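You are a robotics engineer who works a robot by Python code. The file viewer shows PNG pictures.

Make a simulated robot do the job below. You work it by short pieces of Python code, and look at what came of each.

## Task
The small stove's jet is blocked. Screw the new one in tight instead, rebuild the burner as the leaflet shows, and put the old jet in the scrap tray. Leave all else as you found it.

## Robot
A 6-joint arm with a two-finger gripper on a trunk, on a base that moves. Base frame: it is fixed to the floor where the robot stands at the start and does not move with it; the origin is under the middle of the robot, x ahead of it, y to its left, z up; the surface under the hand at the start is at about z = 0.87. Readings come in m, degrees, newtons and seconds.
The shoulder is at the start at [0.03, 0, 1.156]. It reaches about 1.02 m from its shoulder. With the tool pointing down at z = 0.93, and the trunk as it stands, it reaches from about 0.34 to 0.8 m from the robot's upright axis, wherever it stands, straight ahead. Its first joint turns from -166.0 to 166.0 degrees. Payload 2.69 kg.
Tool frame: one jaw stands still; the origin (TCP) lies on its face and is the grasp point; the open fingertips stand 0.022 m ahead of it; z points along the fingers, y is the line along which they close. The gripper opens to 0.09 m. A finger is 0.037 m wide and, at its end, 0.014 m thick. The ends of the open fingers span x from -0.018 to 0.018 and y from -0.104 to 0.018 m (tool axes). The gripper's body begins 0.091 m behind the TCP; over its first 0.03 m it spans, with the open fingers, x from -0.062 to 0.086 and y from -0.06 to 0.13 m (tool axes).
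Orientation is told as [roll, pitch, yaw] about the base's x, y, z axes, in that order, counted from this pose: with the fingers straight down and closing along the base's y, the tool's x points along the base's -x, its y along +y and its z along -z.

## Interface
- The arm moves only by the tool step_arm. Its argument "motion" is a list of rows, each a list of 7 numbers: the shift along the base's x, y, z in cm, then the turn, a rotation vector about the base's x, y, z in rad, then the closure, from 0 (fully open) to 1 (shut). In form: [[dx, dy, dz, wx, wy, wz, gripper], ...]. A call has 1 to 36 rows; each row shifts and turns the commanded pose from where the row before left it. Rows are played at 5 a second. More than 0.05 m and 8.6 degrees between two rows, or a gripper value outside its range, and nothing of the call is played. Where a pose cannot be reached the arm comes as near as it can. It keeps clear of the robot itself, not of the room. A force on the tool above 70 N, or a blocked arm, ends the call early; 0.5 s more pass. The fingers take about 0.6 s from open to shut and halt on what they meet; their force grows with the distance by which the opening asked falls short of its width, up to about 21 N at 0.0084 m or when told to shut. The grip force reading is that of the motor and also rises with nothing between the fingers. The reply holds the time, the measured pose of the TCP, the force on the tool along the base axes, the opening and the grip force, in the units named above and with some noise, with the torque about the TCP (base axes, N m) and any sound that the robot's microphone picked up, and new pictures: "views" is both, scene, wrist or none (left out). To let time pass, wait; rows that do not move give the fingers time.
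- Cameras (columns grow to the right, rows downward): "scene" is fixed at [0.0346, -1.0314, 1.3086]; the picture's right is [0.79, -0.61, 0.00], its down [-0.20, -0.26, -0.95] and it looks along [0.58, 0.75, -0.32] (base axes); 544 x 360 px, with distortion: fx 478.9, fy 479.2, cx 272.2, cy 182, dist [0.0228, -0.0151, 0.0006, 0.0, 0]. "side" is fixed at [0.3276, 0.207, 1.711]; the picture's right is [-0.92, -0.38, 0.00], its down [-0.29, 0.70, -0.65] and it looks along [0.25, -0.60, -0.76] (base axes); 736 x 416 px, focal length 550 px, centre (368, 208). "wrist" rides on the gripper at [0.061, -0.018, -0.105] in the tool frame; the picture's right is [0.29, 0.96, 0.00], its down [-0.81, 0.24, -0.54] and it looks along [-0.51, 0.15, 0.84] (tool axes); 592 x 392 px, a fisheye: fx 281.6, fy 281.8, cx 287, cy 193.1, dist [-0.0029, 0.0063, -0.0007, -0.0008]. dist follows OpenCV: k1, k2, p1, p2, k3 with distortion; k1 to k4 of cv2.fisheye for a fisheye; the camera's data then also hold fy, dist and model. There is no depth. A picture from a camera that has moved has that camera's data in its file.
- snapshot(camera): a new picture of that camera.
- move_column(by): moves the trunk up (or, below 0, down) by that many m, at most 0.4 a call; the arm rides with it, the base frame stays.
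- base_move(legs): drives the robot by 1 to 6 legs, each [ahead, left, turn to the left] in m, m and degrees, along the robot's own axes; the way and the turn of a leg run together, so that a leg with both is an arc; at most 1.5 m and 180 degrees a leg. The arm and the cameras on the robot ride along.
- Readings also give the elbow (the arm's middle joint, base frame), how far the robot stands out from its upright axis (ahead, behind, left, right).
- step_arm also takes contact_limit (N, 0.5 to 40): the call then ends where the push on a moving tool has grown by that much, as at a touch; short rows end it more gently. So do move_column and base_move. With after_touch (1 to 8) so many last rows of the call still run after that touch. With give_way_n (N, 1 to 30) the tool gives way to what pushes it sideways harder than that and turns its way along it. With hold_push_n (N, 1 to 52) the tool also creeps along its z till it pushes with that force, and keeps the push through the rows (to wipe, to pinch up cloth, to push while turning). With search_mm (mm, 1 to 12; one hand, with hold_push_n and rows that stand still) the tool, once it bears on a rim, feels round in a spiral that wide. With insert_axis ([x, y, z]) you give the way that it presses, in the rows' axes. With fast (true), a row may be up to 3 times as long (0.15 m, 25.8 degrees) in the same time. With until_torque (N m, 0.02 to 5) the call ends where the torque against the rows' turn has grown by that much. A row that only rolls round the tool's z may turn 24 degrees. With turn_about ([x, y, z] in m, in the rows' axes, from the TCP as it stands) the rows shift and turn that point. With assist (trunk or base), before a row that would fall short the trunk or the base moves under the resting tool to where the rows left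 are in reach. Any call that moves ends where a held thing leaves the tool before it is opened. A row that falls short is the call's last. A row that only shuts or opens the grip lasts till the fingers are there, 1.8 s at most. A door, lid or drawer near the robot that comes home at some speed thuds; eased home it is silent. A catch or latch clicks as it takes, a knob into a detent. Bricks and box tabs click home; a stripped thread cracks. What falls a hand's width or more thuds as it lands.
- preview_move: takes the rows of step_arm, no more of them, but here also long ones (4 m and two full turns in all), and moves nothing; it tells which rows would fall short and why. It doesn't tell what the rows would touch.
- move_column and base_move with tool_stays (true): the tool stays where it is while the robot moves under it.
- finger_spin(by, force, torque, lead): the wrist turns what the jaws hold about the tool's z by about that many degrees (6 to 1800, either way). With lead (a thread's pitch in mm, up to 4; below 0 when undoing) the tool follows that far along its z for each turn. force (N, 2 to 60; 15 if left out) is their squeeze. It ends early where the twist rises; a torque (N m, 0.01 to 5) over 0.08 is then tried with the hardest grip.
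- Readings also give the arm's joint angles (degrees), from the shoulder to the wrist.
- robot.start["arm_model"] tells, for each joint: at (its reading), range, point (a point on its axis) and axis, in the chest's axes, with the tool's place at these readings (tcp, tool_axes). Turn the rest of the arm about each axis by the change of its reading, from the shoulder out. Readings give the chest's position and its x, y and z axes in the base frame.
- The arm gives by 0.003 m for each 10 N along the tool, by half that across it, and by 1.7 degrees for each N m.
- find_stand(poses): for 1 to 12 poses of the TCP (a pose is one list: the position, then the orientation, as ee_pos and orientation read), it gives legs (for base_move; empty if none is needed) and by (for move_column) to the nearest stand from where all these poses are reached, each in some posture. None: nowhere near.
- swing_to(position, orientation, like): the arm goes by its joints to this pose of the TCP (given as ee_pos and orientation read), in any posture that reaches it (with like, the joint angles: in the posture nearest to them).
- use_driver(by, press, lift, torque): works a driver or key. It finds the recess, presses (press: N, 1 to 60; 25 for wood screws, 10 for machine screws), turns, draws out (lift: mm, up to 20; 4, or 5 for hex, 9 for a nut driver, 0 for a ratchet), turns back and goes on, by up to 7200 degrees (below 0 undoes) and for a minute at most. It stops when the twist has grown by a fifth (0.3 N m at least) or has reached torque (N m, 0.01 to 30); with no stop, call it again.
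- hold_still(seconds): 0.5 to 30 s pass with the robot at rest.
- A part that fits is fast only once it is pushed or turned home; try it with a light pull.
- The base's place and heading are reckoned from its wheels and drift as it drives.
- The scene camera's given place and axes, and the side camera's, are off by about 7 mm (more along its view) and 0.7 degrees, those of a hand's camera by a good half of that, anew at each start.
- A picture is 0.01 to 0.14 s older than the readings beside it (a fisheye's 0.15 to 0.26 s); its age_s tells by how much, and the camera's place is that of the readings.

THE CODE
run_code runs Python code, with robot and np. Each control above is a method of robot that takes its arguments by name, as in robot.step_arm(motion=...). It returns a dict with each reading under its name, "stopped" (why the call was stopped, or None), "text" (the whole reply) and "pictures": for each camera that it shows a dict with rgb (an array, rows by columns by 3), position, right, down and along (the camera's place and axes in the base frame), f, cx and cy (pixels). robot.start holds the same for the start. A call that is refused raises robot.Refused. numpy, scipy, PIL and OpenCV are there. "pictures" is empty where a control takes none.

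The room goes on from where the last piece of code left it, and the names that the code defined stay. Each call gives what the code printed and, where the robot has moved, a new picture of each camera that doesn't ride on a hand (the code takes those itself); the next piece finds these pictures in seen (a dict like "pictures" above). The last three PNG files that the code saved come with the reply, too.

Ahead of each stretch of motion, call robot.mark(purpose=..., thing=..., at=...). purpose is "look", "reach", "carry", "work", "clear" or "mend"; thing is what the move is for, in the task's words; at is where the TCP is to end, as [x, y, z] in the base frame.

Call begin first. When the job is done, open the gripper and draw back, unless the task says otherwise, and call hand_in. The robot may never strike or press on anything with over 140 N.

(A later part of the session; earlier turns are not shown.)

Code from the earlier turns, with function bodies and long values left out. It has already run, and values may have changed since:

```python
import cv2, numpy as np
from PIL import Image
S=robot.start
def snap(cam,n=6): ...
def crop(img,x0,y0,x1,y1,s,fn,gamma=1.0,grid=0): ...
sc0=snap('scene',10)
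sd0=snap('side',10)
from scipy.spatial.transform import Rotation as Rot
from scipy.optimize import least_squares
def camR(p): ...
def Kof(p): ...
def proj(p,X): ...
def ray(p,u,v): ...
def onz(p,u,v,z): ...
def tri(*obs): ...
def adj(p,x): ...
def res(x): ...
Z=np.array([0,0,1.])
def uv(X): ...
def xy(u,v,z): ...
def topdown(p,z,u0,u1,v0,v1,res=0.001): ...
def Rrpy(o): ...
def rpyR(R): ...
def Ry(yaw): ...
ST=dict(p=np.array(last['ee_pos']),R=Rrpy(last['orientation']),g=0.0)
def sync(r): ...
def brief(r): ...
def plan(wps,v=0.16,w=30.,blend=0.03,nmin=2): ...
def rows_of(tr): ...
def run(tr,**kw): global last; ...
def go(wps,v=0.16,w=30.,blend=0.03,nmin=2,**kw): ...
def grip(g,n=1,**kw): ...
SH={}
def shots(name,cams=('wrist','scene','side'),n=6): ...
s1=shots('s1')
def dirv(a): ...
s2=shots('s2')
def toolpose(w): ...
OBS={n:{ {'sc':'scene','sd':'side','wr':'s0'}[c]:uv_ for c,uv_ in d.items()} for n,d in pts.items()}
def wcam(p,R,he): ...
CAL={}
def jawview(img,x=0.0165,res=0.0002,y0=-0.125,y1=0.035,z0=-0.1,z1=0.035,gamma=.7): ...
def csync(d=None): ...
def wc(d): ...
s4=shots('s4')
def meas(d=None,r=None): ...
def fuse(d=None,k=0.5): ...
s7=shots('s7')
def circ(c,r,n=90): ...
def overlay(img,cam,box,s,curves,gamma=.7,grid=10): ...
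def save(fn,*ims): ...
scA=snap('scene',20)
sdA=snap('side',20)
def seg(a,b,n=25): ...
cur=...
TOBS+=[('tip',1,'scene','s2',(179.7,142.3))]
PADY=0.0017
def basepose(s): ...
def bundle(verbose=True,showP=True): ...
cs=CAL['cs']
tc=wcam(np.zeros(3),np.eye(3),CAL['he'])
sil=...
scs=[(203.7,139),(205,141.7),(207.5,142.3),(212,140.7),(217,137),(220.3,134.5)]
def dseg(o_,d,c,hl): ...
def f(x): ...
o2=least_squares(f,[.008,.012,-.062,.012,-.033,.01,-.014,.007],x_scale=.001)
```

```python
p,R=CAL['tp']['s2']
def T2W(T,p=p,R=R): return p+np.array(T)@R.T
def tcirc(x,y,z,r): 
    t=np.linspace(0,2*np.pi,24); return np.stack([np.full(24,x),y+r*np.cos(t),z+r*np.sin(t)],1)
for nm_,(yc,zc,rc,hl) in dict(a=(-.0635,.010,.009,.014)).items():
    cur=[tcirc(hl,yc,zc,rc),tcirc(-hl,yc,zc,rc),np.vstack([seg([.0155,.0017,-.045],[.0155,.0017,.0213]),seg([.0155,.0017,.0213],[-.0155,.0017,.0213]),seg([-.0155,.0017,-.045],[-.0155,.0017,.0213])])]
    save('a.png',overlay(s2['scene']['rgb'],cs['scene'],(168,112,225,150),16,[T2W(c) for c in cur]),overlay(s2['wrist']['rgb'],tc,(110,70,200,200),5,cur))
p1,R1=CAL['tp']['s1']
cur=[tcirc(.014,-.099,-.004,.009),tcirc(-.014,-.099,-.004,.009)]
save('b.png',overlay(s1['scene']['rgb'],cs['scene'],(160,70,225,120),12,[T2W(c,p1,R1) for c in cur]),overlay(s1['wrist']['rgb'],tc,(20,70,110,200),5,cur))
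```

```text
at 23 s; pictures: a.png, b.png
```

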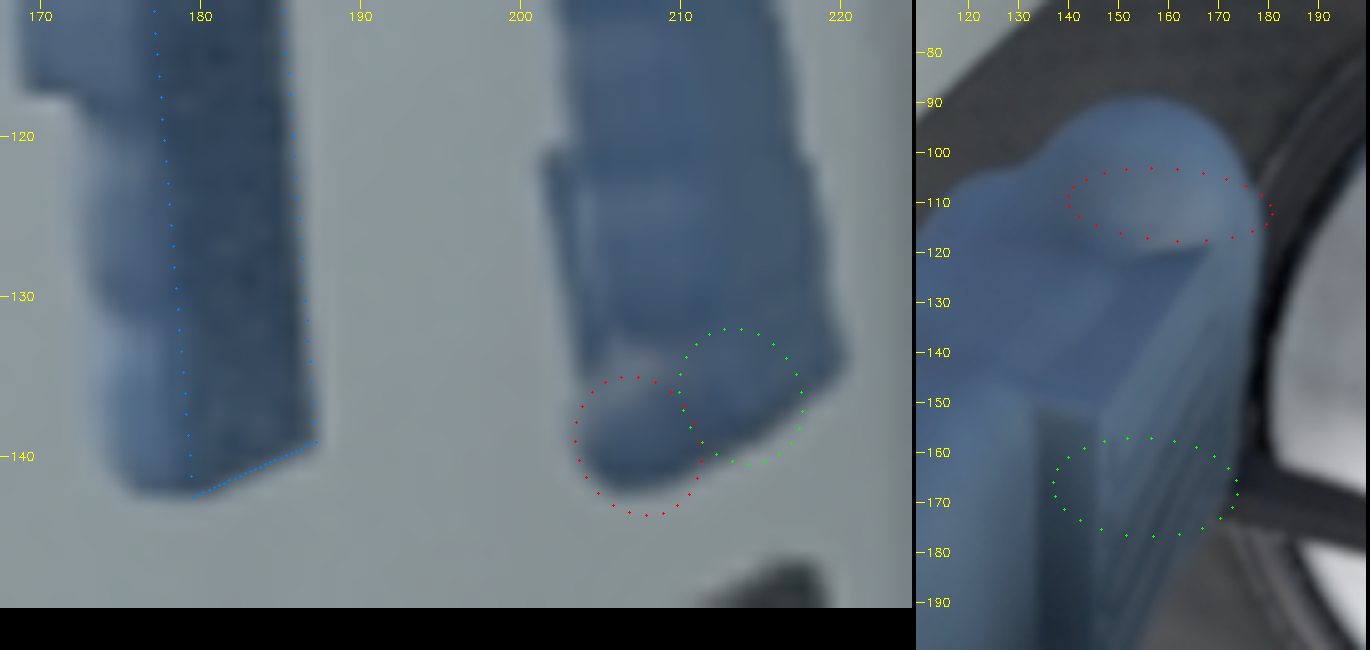

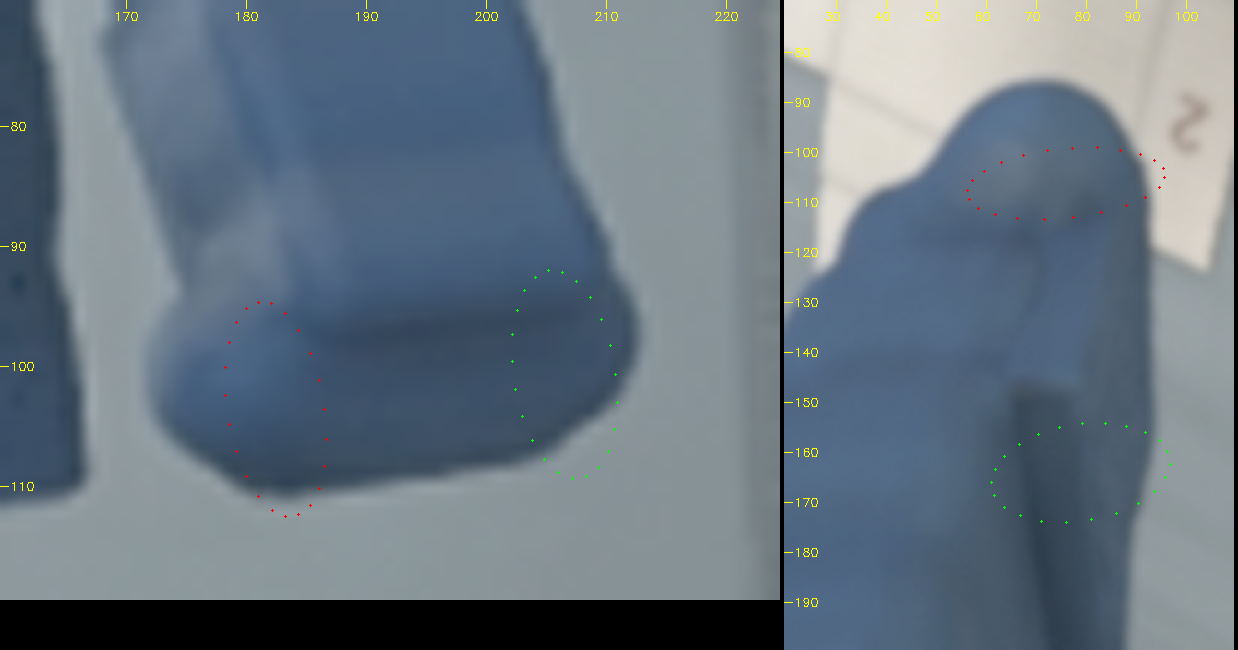

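```python
def Rt(yaw,tilt): return Ry(yaw)@Rot.from_euler('x',-tilt,degrees=True).as_matrix()
def gl(gap): return 1-gap/0.0901
C=np.array([0.5346,-0.1192,0])
YC=62.; RC=Rt(YC,9); yh=dirv(YC+90)
def tip2tcp(tip,R): return np.array(tip)-R@np.array([0,0,0.022])
p0=ST['p'].copy()
robot.mark(purpose='clear',thing='pan support',at=list(p0+Z*0.07))
r=run([(p0-Z*0.0005,ST['R'],0.93),(p0-Z*0.0005+0.001*dirv(121.5),ST['R'],0.82),(p0+0.003*dirv(121.5),ST['R'],0.72)])
hov=tip2tcp(C+yh*0.031+Z*1.012,RC)
robot.mark(purpose='reach',thing='burner cap',at=list(tip2tcp(C+yh*0.028+Z*0.985,RC)))
q=ST['p'].copy()
r=go([(q+Z*0.07,None,0.68),(np.array([0.46,-0.22,1.08]),Rt(55,6),0.3),(hov+Z*0.03,RC,0.25),(hov,RC,0.25)],v=0.18,blend=0.03)
s8=shots('s8'); fuse(s8,0.7)
cur=[circ([C[0],C[1],.9895],.027,40),circ([C[0],C[1],.9835],.029,40),circ([C[0],C[1],.9715],.029,40)]
save('a.png',overlay(s8['wrist']['rgb'],wcam(*s8['pose'],CAL['he']),(100,50,380,250),4,cur))
save('b.png',overlay(s8['scene']['rgb'],cs['scene'],(165,125,235,190),14,cur))
```

```text
t 23.9 pos [0.3236, -0.6352, 0.9235] ori [0.2, 0.0, 31.3] F [-0.2, 0.4, 0.2] T [0.0, 0.01, -0.01] gap 0.025 gf 0.1 J [57.7, 40.7, 0.0, 102.1, -0.1, 37.2, -89.3] stop None
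   > joints allow a turn about the tool's z of: [260.0, -80.0]
   cmd [ 0.3237 -0.6362  0.9246] [ 0.0504 -0.0958 31.4206] err mm [-0.0953  0.9736 -1.0956]
t 29.9 pos [0.5102, -0.1071, 1.0332] ori [9.1, -0.2, 62.0] F [-0.3, 0.7, 1.0] T [0.01, 0.02, -0.05] gap 0.0677 gf 0.0 J [-4.6, 26.3, 0.0, 107.7, 6.3, 53.6, -61.6] stop None
   > joints allow a turn about the tool's z of: [230.0, -110.0]
   cmd [ 0.5103 -0.1063  1.0337] [ 9. -0. 62.] err mm [-0.0673 -0.8379 -0.5291]
   meas [ 0.5092 -0.1072  1.0334] [ 9.1233 -0.2324 61.9754] diff mm [-1.0333 -0.9379 -0.3281]
at 30 s; pictures: scene, side, a.png, b.png
```

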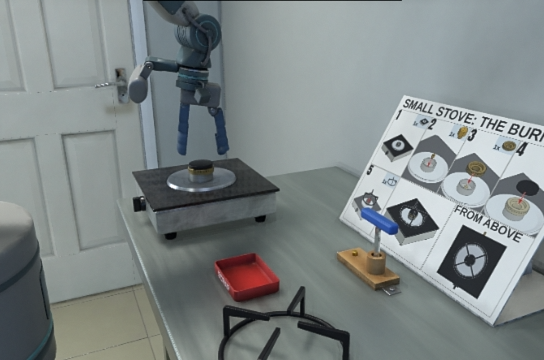

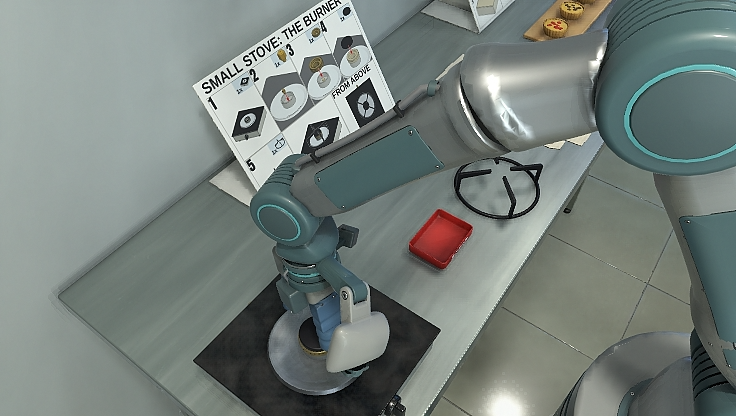

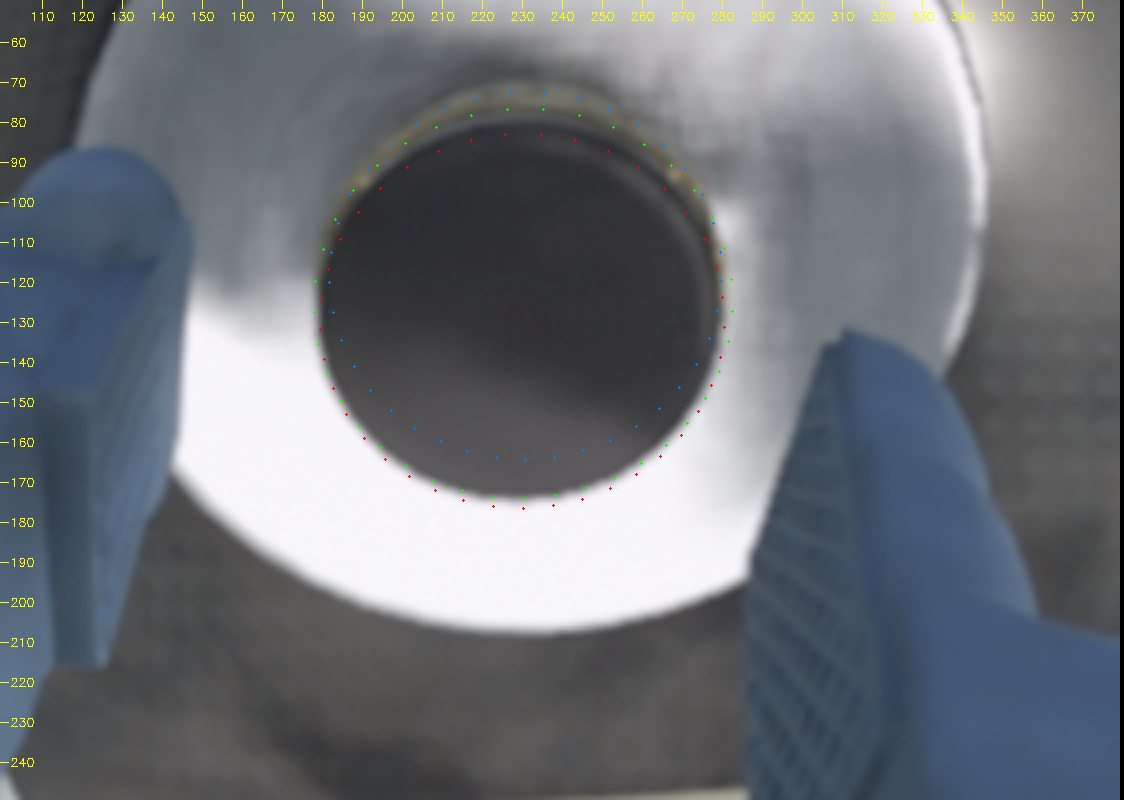

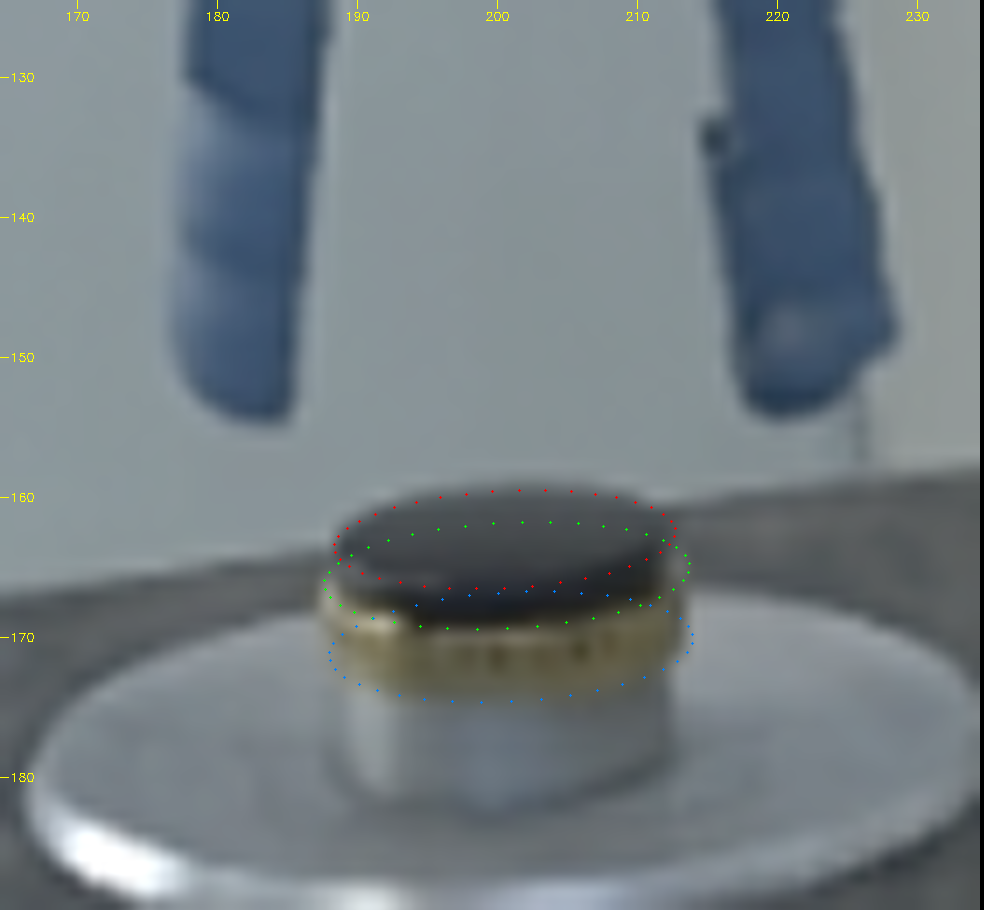

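```python
Cc=C-0.0008*dirv(YC)
tg=tip2tcp(Cc+yh*0.0305+Z*0.9852,RC)
r=go([(tg,RC,0.31)],v=0.04,contact_limit=4)
s9=shots('s9'); fuse(s9,0.5)
save('a.png',overlay(s9['wrist']['rgb'],wcam(*s9['pose'],CAL['he']),(100,50,380,250),4,cur))
save('b.png',overlay(s9['scene']['rgb'],cs['scene'],(165,125,235,190),14,cur))
```

```text
t 31.9 pos [0.5118, -0.1057, 1.0069] ori [8.9, 0.0, 62.0] F [0.5, -0.5, -0.9] T [0.05, 0.0, 0.0] gap 0.0624 gf 0.1 J [-4.8, 28.8, 0.0, 108.6, 6.1, 50.2, -61.7] stop None
   > joints allow a turn about the tool's z of: [230.0, -110.0]
   cmd [ 0.5103 -0.1072  1.0069] [ 9.  0. 62.] err mm [ 1.4668  1.5032 -0.0291]
   meas [ 0.5118 -0.1066  1.0075] [ 8.9401  0.0197 61.9845] diff mm [1.4931 0.5987 0.5576]
at 32 s; pictures: scene, side, a.png, b.png
```

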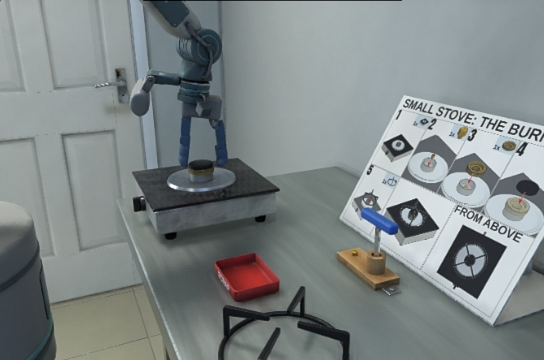

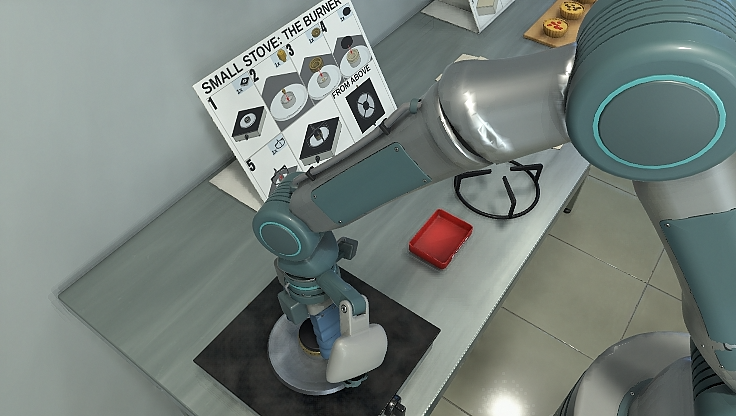

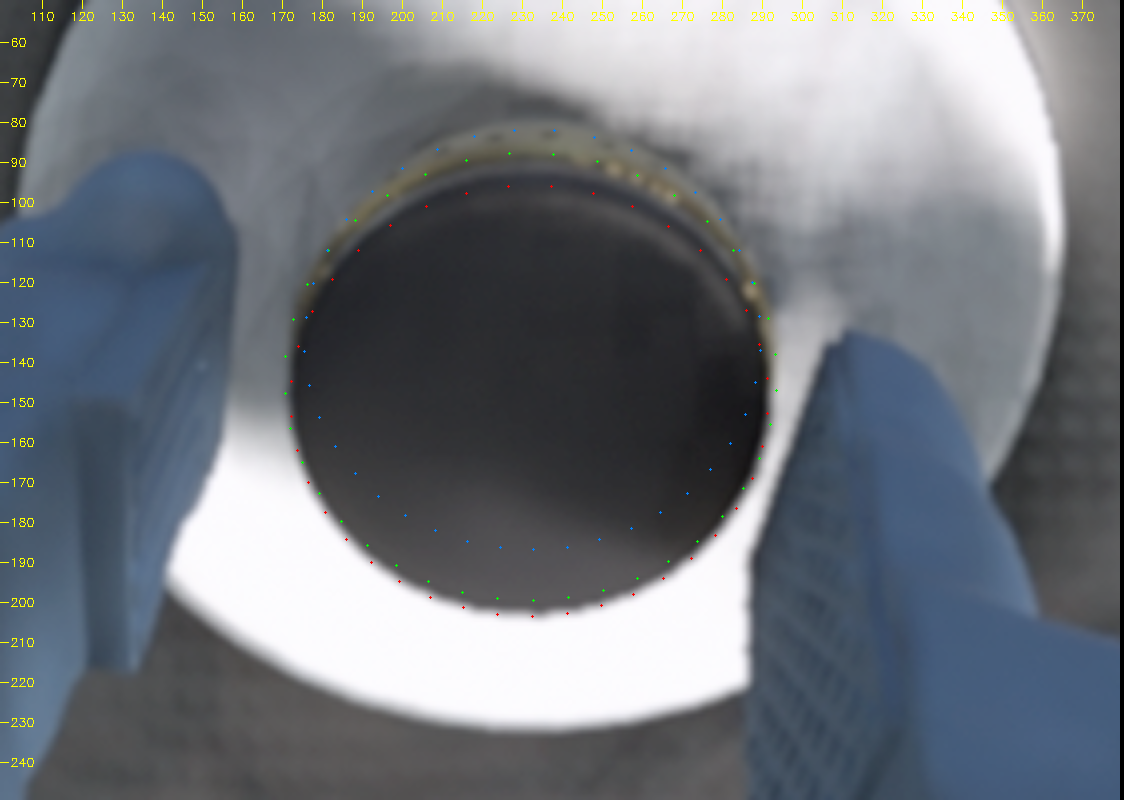

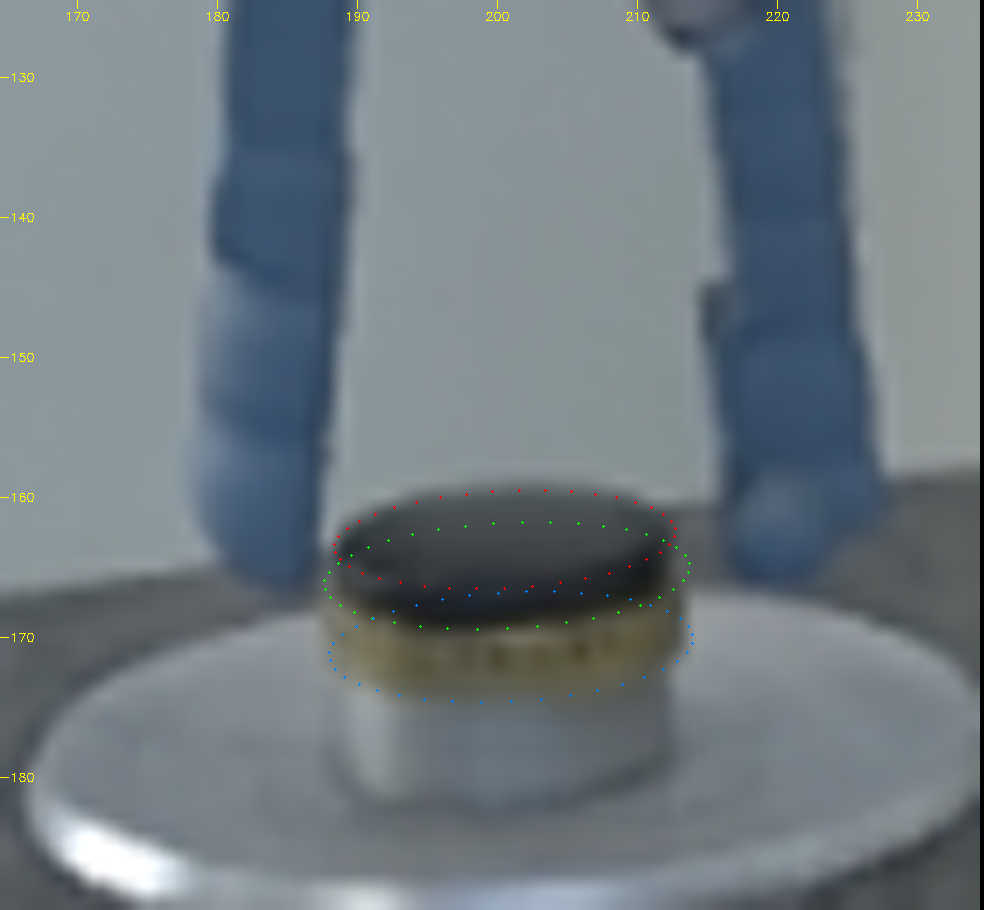

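```python
RC=Rt(YC,10)
tipnow=ST['p']+ST['R']@np.array([0,0,.022]); print(tipnow,(tipnow-C)@yh)
tg=tip2tcp(tipnow-yh*0.0018-Z*0.0011,RC)
robot.mark(purpose='reach',thing='burner cap',at=list(tg))
r=run([((ST['p']+tg)/2,RC,gl(0.058)),(tg,RC,gl(0.055)),(tg,RC,gl(0.051)),(tg,RC,gl(0.047)),(tg,RC,gl(0.047)),(tg,RC,gl(0.047))])
s10=shots('s10'); fuse(s10,0.3); CAP_grasp=(ST['p'].copy(),ST['R'].copy())
save('a.png',overlay(s10['wrist']['rgb'],wcam(*s10['pose'],CAL['he']),(100,50,380,250),4,cur))
save('b.png',overlay(s10['scene']['rgb'],cs['scene'],(165,125,235,190),14,[]))
```

```text
[ 0.508  -0.1053  0.9855] 0.029969996448627318
t 33.8 pos [0.5124, -0.1076, 1.0069] ori [9.8, 0.0, 62.3] F [0.5, -0.5, 0.9] T [0.02, -0.04, -0.03] gap 0.0514 gf 11.7 J [-4.5, 29.4, 0.0, 107.6, 6.6, 51.5, -62.7] stop None
   > mean force: [0.25, -0.31, 0.57]
   > joints allow a turn about the tool's z of: [230.0, -110.0]
   cmd [ 0.513  -0.1079  1.006 ] [10.  0. 62.] err mm [-0.612   0.3349  0.8572]
   meas [ 0.5124 -0.1079  1.0068] [ 9.9326 -0.0054 62.3996] diff mm [-0.6339 -0.0059  0.7664]
at 34 s; pictures: scene, side, a.png, b.png
```

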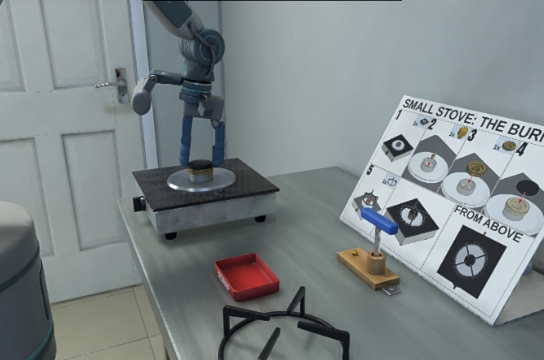

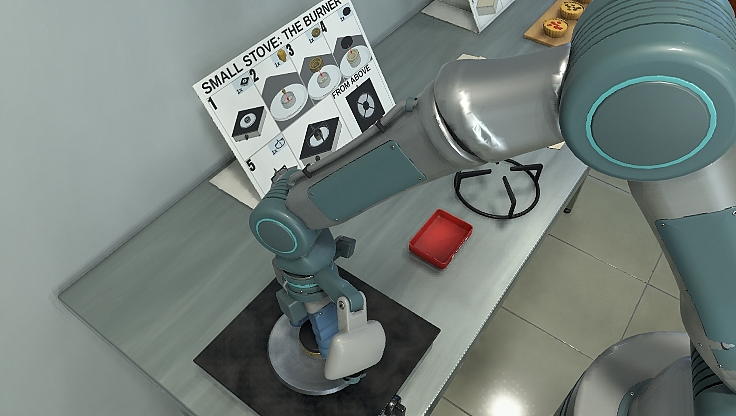

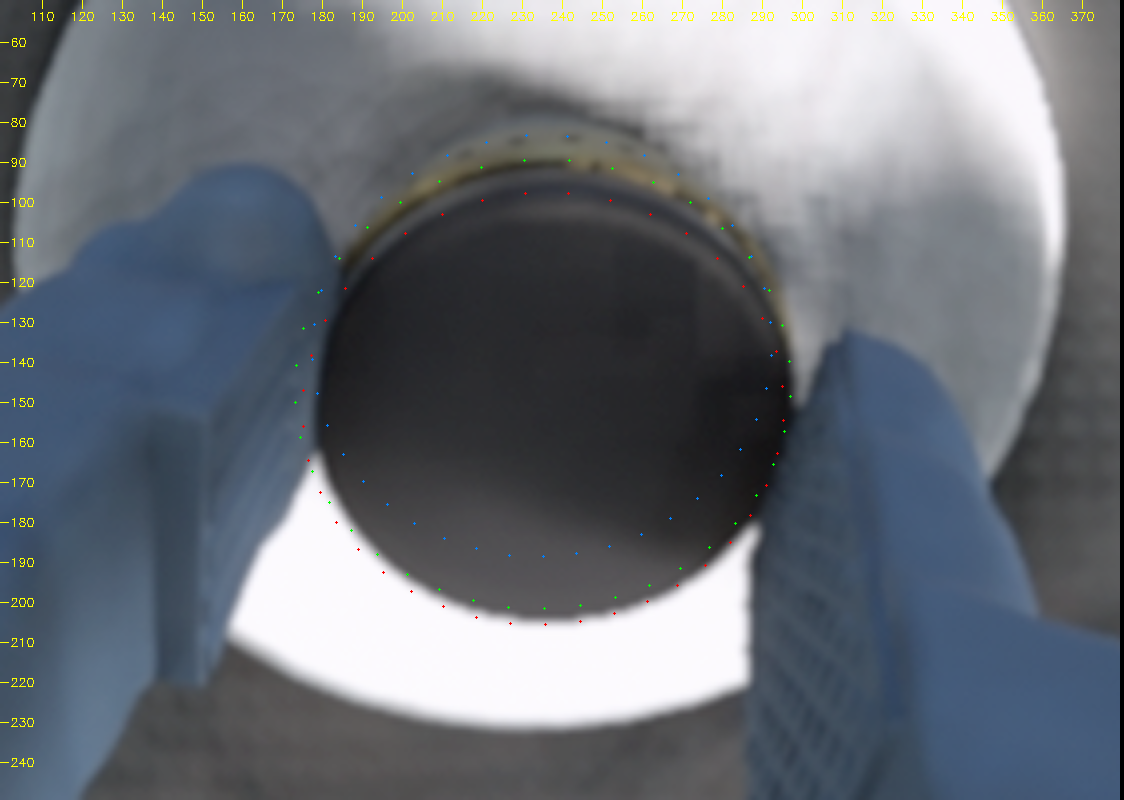

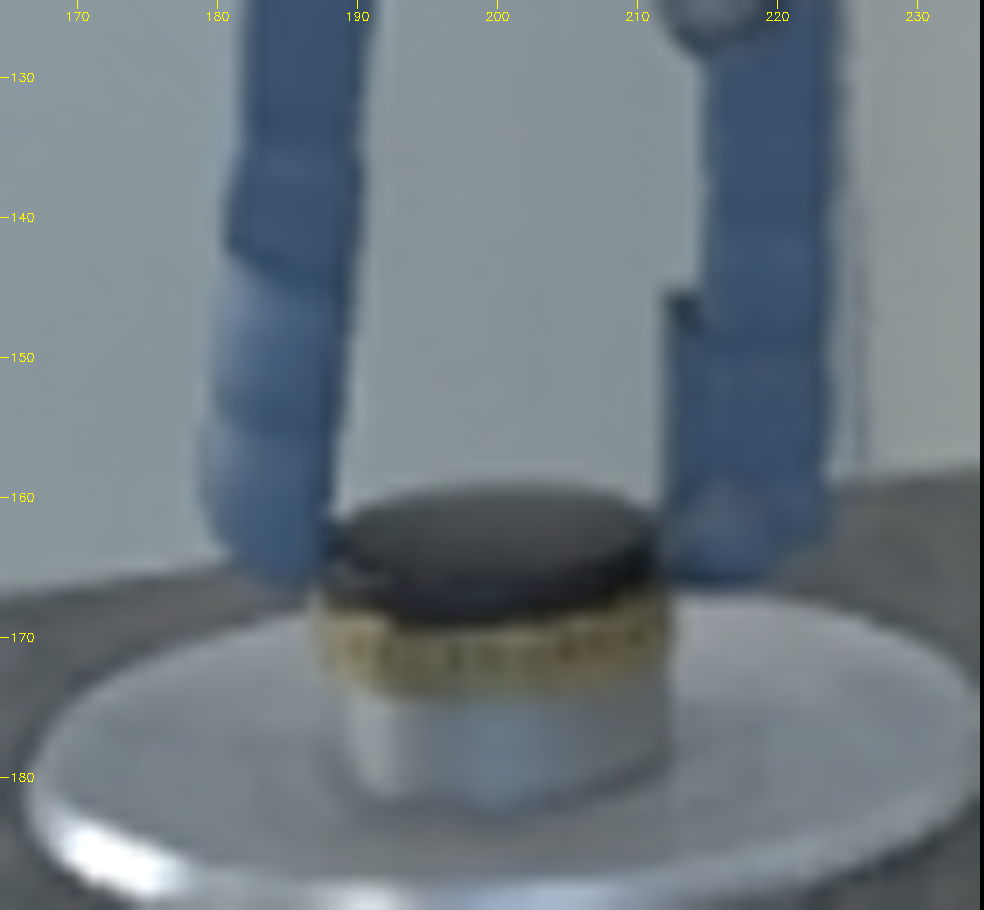

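```python
robot.mark(purpose='carry',thing='burner cap',at=list(xy(0.47,-0.195,0.90)))
r=go([(ST['p']+Z*0.025,None,None)],v=0.04)
s11=shots('s11'); fuse(s11,0.3)
save('a.png',overlay(s11['wrist']['rgb'],wcam(*s11['pose'],CAL['he']),(100,50,380,250),4,[]))
save('b.png',overlay(s11['scene']['rgb'],cs['scene'],(165,125,235,190),14,[]))
```

```text
t 35.2 pos [0.5131, -0.1069, 1.0309] ori [10.1, 0.2, 62.3] F [-0.6, 0.0, -1.0] T [0.03, 0.05, 0.0] gap 0.0514 gf 11.5 J [-4.5, 27.3, 0.0, 106.7, 6.4, 54.7, -62.2] stop None
   > joints allow a turn about the tool's z of: [230.0, -110.0]
   cmd [ 0.5128 -0.1079  1.0313] [ 9.9798 -0.0017 62.1199] err mm [ 0.2782  1.0367 -0.3727]
   meas [ 0.5122 -0.1074  1.0314] [10.0747  0.1346 62.3399] diff mm [-0.5896  0.5825  0.1386]
at 35 s; pictures: scene, side, a.png, b.png
```

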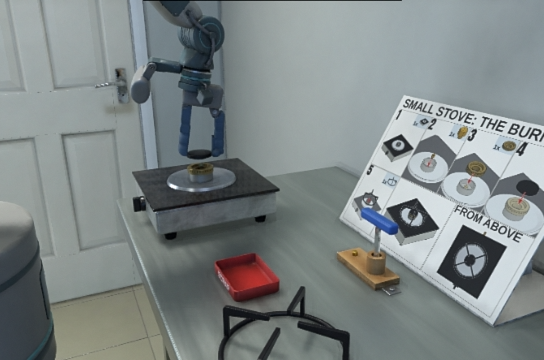

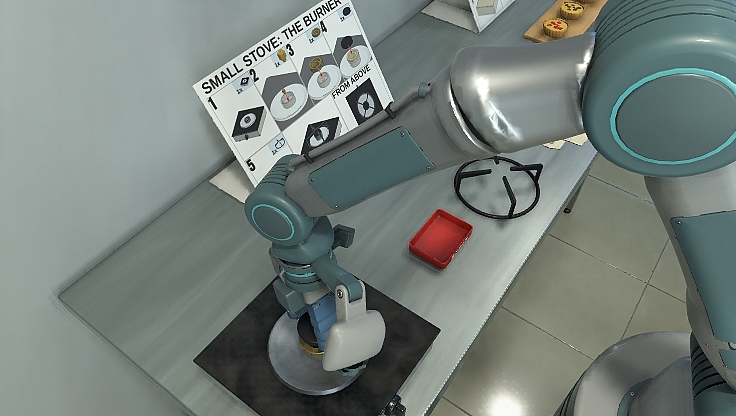

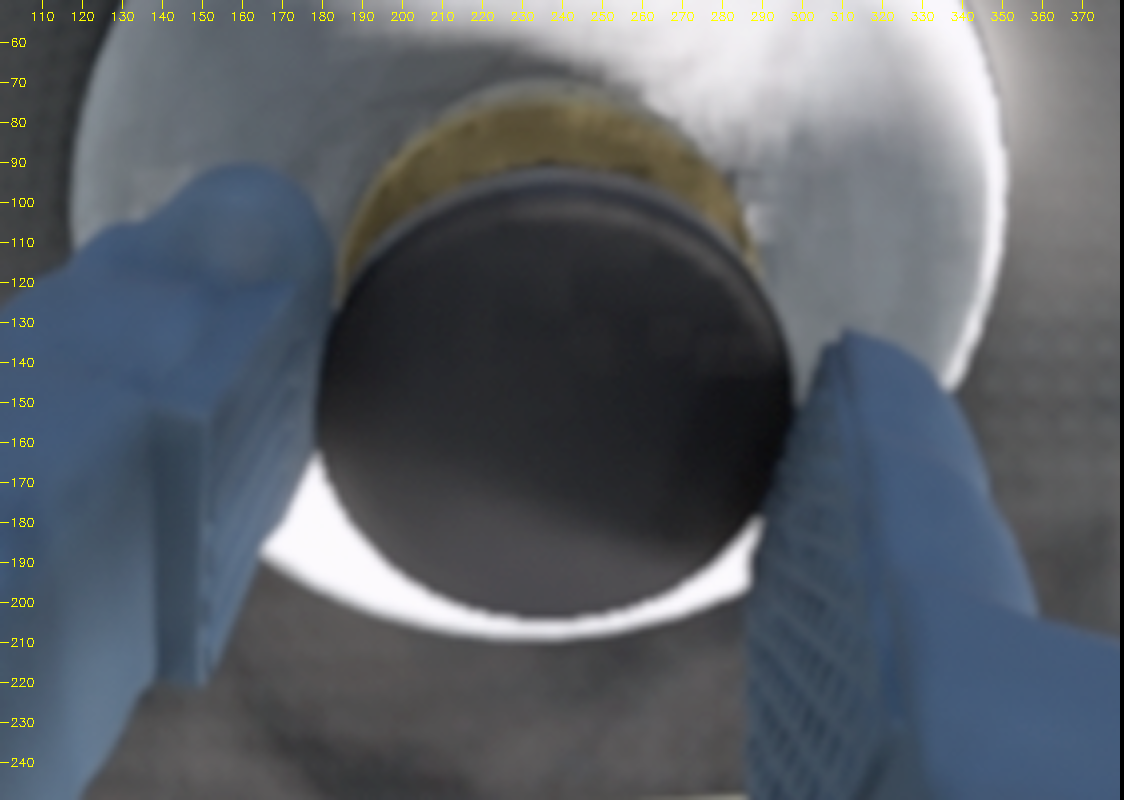

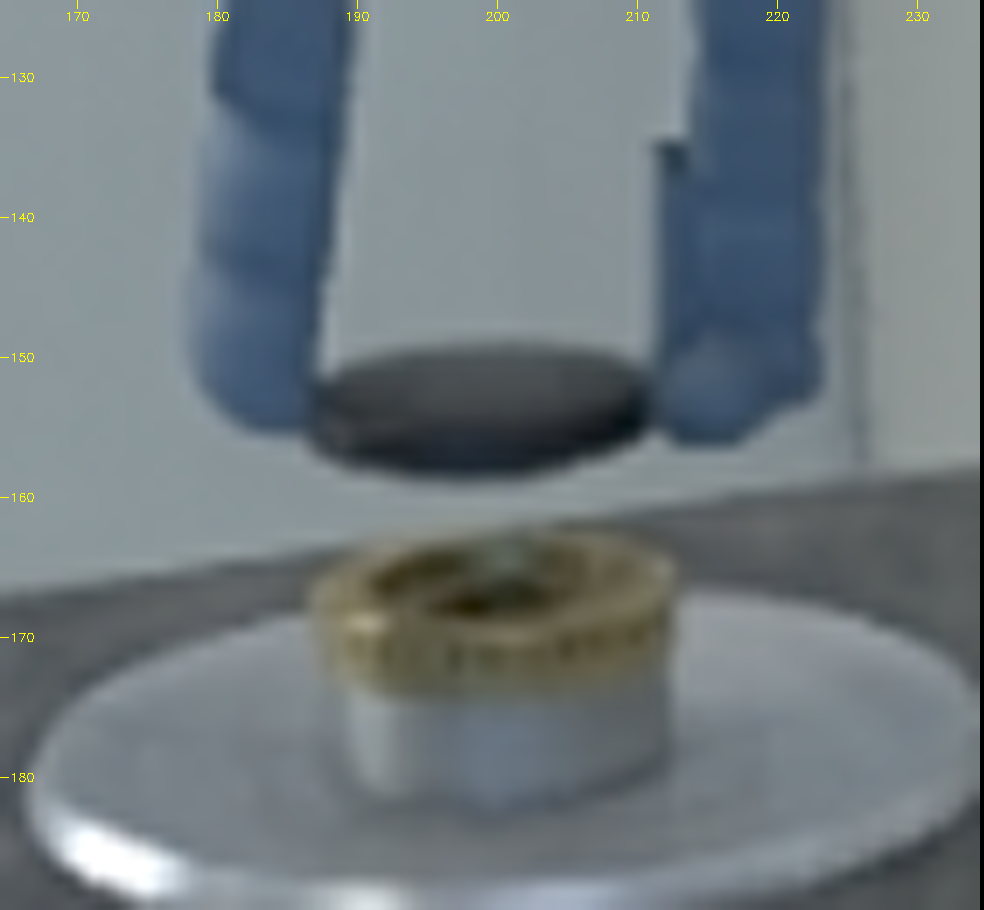

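```python
capoff=(CAP_grasp[0]-C)*[1,1,0]
cp=xy(0.47,-0.2,0)
robot.mark(purpose='carry',thing='burner cap',at=list(cp+capoff+Z*0.896))
r=go([(xy(0.475,-0.19,1.03)+capoff,None,None),(cp+capoff+Z*0.97,None,None),(cp+capoff+Z*0.906,None,None)],v=0.13,blend=0.035)
r=go([(cp+capoff+Z*0.889,None,None)],v=0.015,contact_limit=2.0)
s12=shots('s12'); print(meas(s12)[0])
save('a.png',overlay(s12['wrist']['rgb'],tc,(100,50,380,250),4,[]))
save('b.png',overlay(s12['scene']['rgb'],cs['scene'],(165,215,245,275),12,[]))
```

```text
t 39.8 pos [0.3879, -0.2937, 0.9066] ori [10.1, 0.1, 62.3] F [-0.5, 1.1, -1.4] T [0.0, 0.03, 0.02] gap 0.0514 gf 11.6 J [20.4, 32.2, 0.0, 127.1, 2.3, 30.6, -85.2] stop None
   > joints allow a turn about the tool's z of: [250.0, -80.0]
   cmd [ 0.3875 -0.2944  0.906 ] [10.0082  0.0392 62.1859] err mm [0.4178 0.6604 0.6   ]
t 41.5 pos [0.3878, -0.2939, 0.8988] ori [10.1, 0.1, 62.3] F [0.2, -0.8, -1.0] T [-0.01, 0.05, -0.01] gap 0.0514 gf 11.8 J [20.3, 33.2, 0.0, 126.9, 2.5, 29.8, -85.2] stop stopped in row 6: the force on the tool changed by as much as was asked; the commanded pose now lies on the row's line, as far along as the tool got
   > joints allow a turn about the tool's z of: [250.0, -80.0]
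   > stopped in row 6: the force on the tool changed by as much as was asked; the commanded pose now lies on the row's line, as far along as the tool got
   cmd [ 0.3875 -0.2944  0.889 ] [10.0082  0.0392 62.1859] err mm [0.3178 0.4604 9.8   ]
[ 0.3876 -0.2937  0.8993]
at 42 s; pictures: scene, side, a.png, b.png
```

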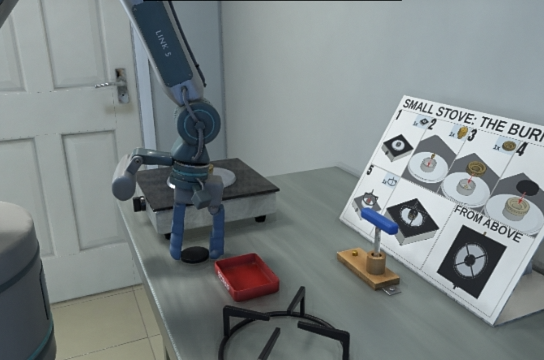

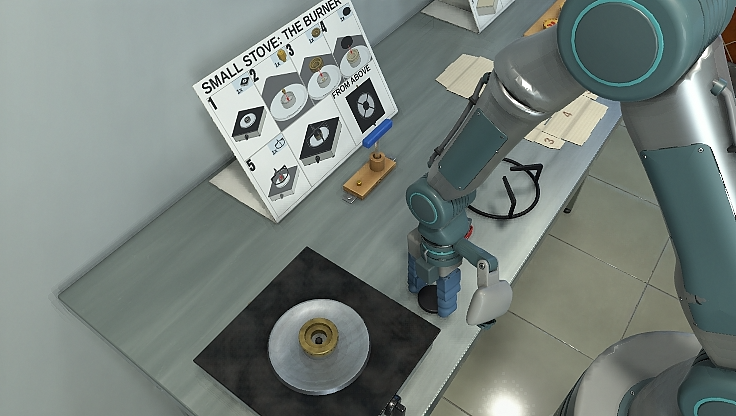

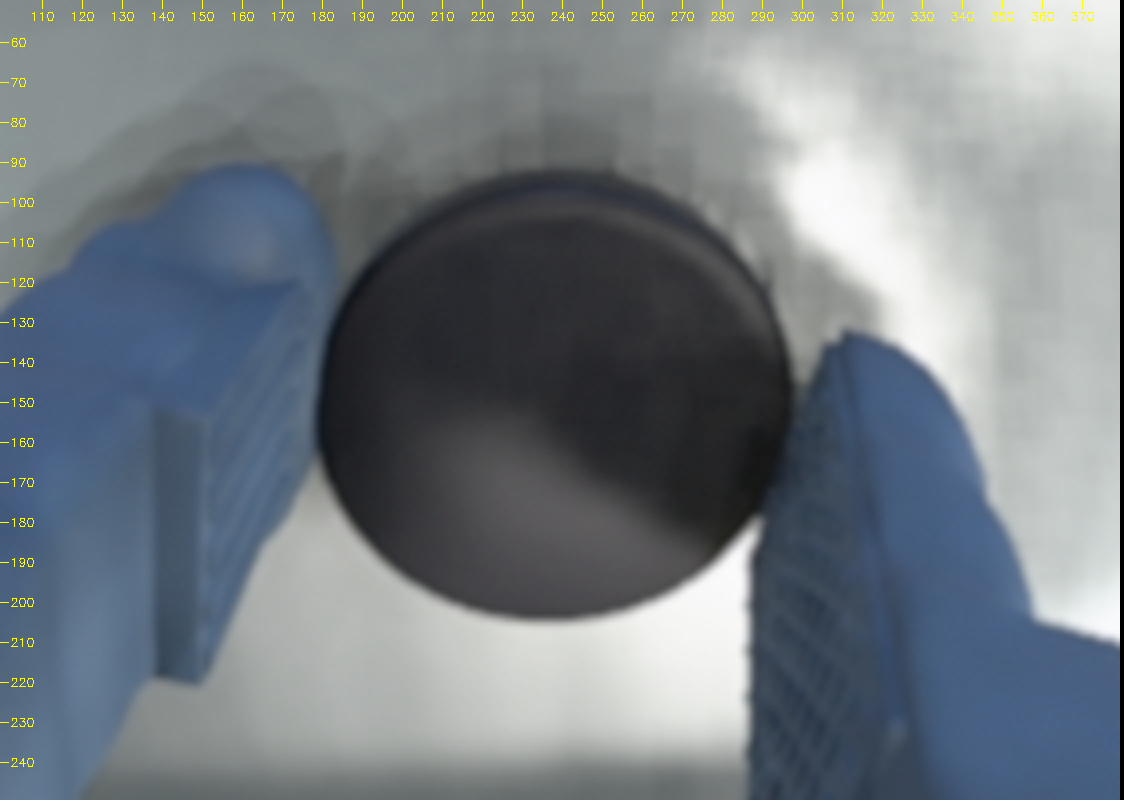

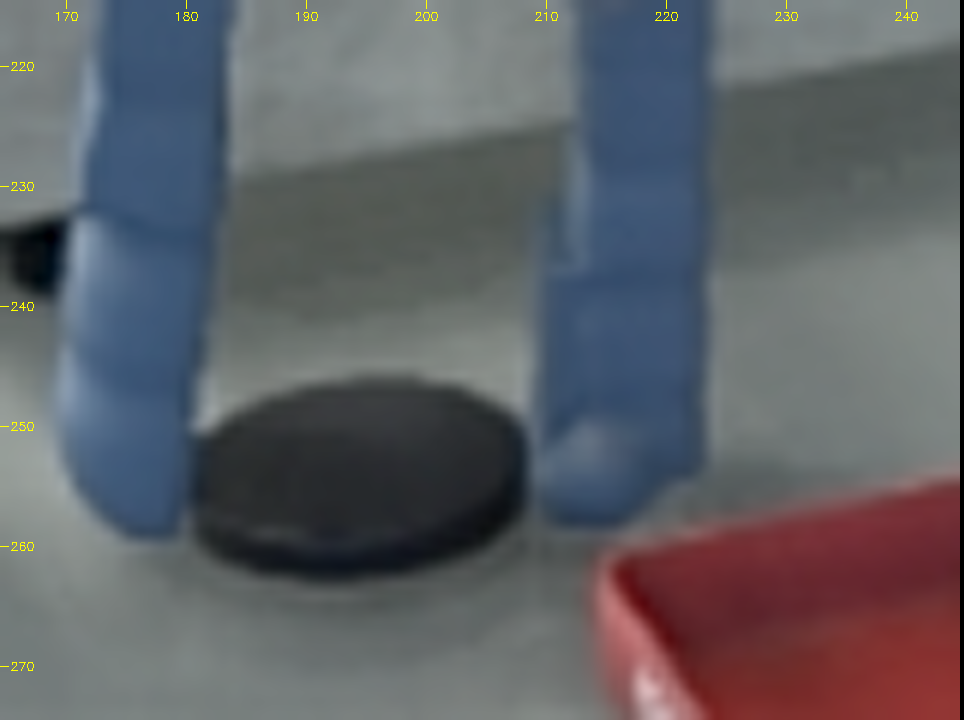

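```python
fuse(s12,1.0)
r=go([(ST['p']-Z*0.008,None,None)],v=0.01,contact_limit=3.5)
s13=shots('s13'); print(meas(s13)[0])
save('a.png',overlay(s13['wrist']['rgb'],tc,(100,50,380,250),3,[]),overlay(s13['scene']['rgb'],cs['scene'],(165,215,245,275),8,[]))
save('b.png',crop(s13['side']['rgb'],290,308,346,364,14,None,0.7,10))
```

```text
meas [ 0.3876 -0.2937  0.8993] [10.1054  0.0769 62.3547] diff mm [-0.1774  0.1814  0.4896]
t 42.6 pos [0.3876, -0.2946, 0.8987] ori [10.1, 0.1, 62.3] F [-0.9, -0.2, -1.5] T [0.0, 0.05, 0.03] gap 0.0514 gf 11.8 J [20.4, 33.1, 0.0, 127.0, 2.4, 29.8, -85.3] stop stopped in row 3: the force on the tool changed by as much as was asked; the commanded pose now lies on the row's line, as far along as the tool got
   > joints allow a turn about the tool's z of: [250.0, -80.0]
   > stopped in row 3: the force on the tool changed by as much as was asked; the commanded pose now lies on the row's line, as far along as the tool got
   cmd [ 0.3876 -0.2937  0.8913] [10.1054  0.0769 62.3547] err mm [-0.0226 -0.8814  7.4104]
[ 0.387  -0.2949  0.8999]
at 43 s; pictures: scene, side, a.png, b.png
```

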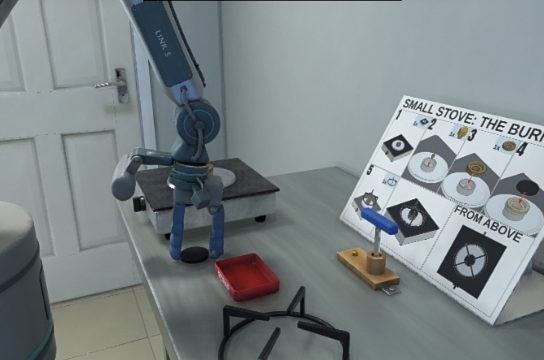

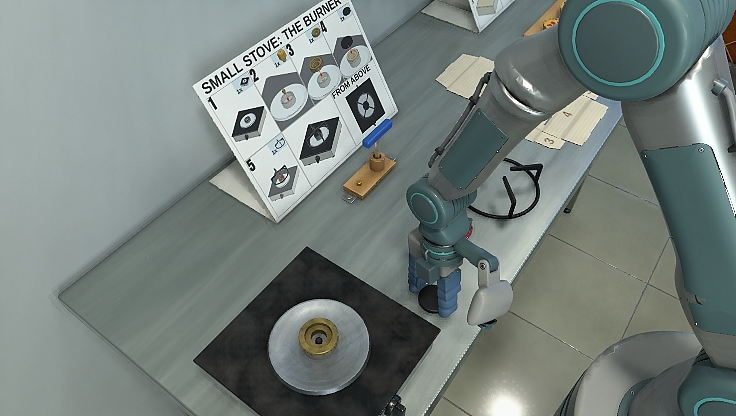

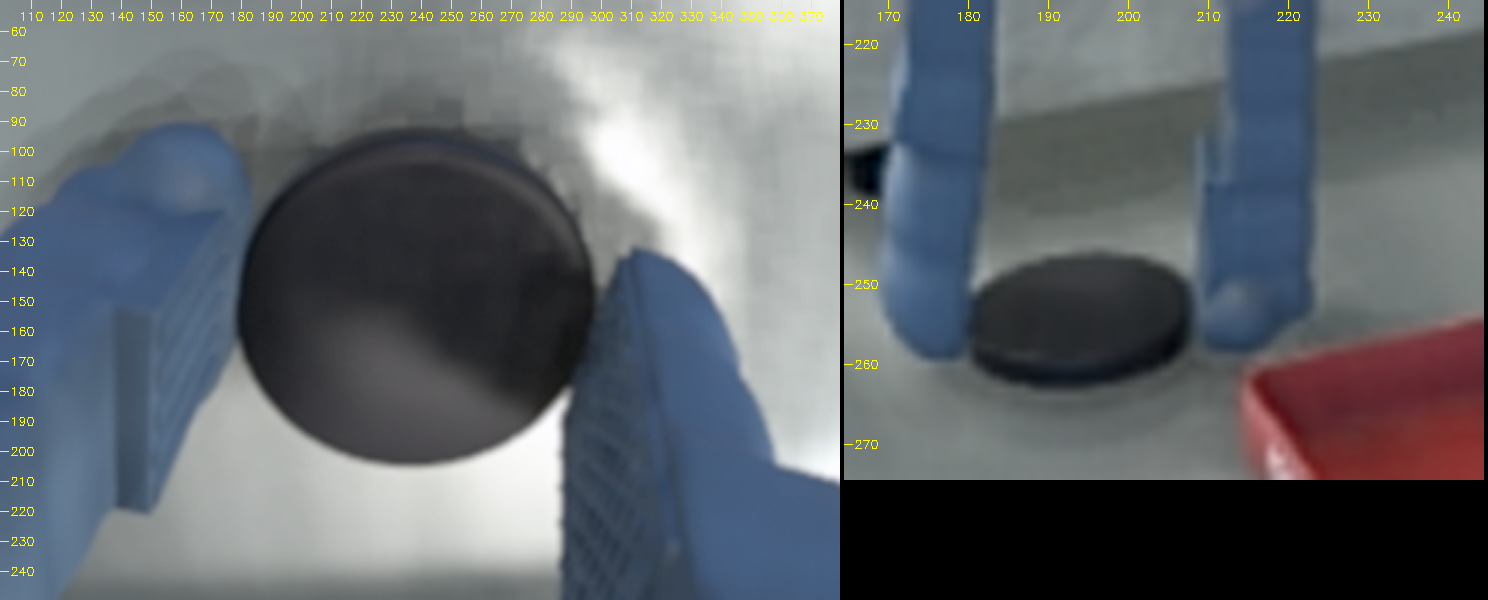

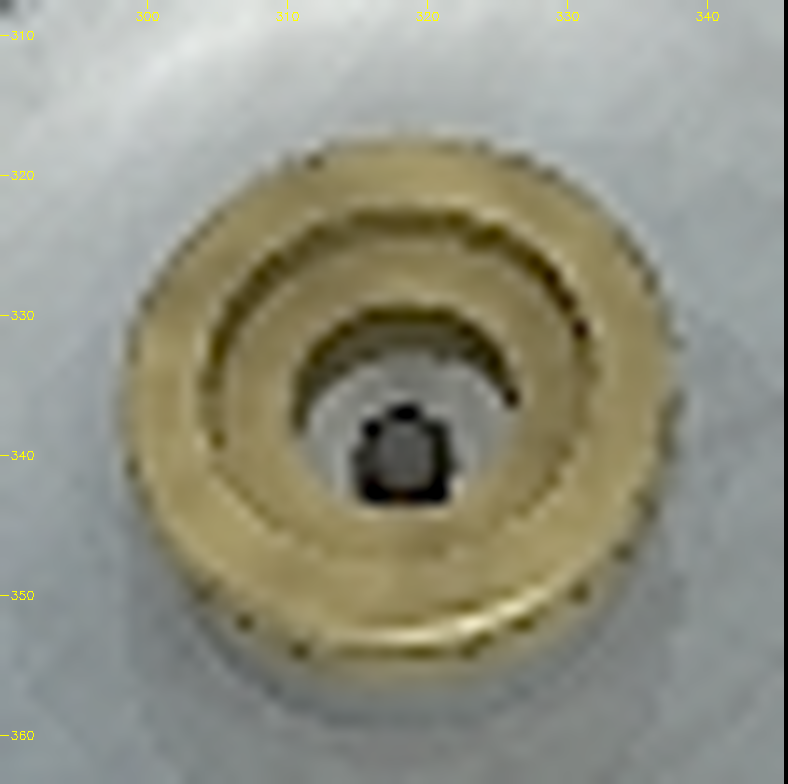

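```python
CAP_park=((meas(s12)[0]+meas(s13)[0])/2,ST['R'].copy()); ST['p']=CAP_park[0].copy(); ST['R']=Rt(62.3,10.05)
p0=ST['p'].copy()
robot.mark(purpose='clear',thing='burner cap',at=list(p0+Z*0.08))
r=run([(p0-Z*0.0005,ST['R'],gl(0.052)),(p0-Z*0.0005+yh*0.001,ST['R'],gl(0.058)),(p0+yh*0.003,ST['R'],gl(0.066))])
Ck=C+yh*0.0012-0.0008*dirv(YC)
RC=Rt(YC,10)
tg=tip2tcp(Ck+yh*0.034+Z*0.9738,RC)
robot.mark(purpose='reach',thing='burner crown',at=list(tg))
q=ST['p'].copy()
r=go([(q+Z*0.125,None,gl(0.07)),(tg+Z*0.045,RC,gl(0.07)),(tg+Z*0.02,RC,gl(0.07))],v=0.15,blend=0.03)
s14=shots('s14'); fuse(s14,0.5)
cur=[circ([Ck[0],Ck[1],.9835],.029,40),circ([Ck[0],Ck[1],.9715],.029,40)]
save('a.png',overlay(s14['wrist']['rgb'],wcam(*s14['pose'],CAL['he']),(100,50,380,250),4,cur))
save('b.png',overlay(s14['scene']['rgb'],cs['scene'],(165,125,235,270),7,cur))
```

```text
t 43.8 pos [0.3851, -0.2926, 0.9001] ori [10.2, 0.0, 62.3] F [-0.6, -0.3, -0.2] T [0.03, 0.0, 0.04] gap 0.0659 gf 0.1 J [20.3, 33.1, 0.0, 127.3, 2.6, 29.7, -85.3] stop None
   > joints allow a turn about the tool's z of: [250.0, -80.0]
   cmd [ 0.3846 -0.2929  0.8996] [10.05  0.   62.3 ] err mm [0.4548 0.2819 0.5162]
t 48.3 pos [0.508, -0.1048, 1.0149] ori [9.9, 0.2, 61.9] F [0.0, 0.3, -0.3] T [0.0, 0.04, 0.03] gap 0.07 gf 0.1 J [-4.8, 28.1, 0.0, 108.4, 6.6, 52.0, -61.8] stop None
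   > joints allow a turn about the tool's z of: [230.0, -110.0]
   cmd [ 0.5065 -0.1052  1.0155] [10.  0. 62.] err mm [ 1.4822  0.3745 -0.5658]
   meas [ 0.5072 -0.105   1.0154] [ 9.9002  0.1809 61.9617] diff mm [ 0.7131  0.1524 -0.0521]
at 48 s; pictures: scene, side, a.png, b.png
```

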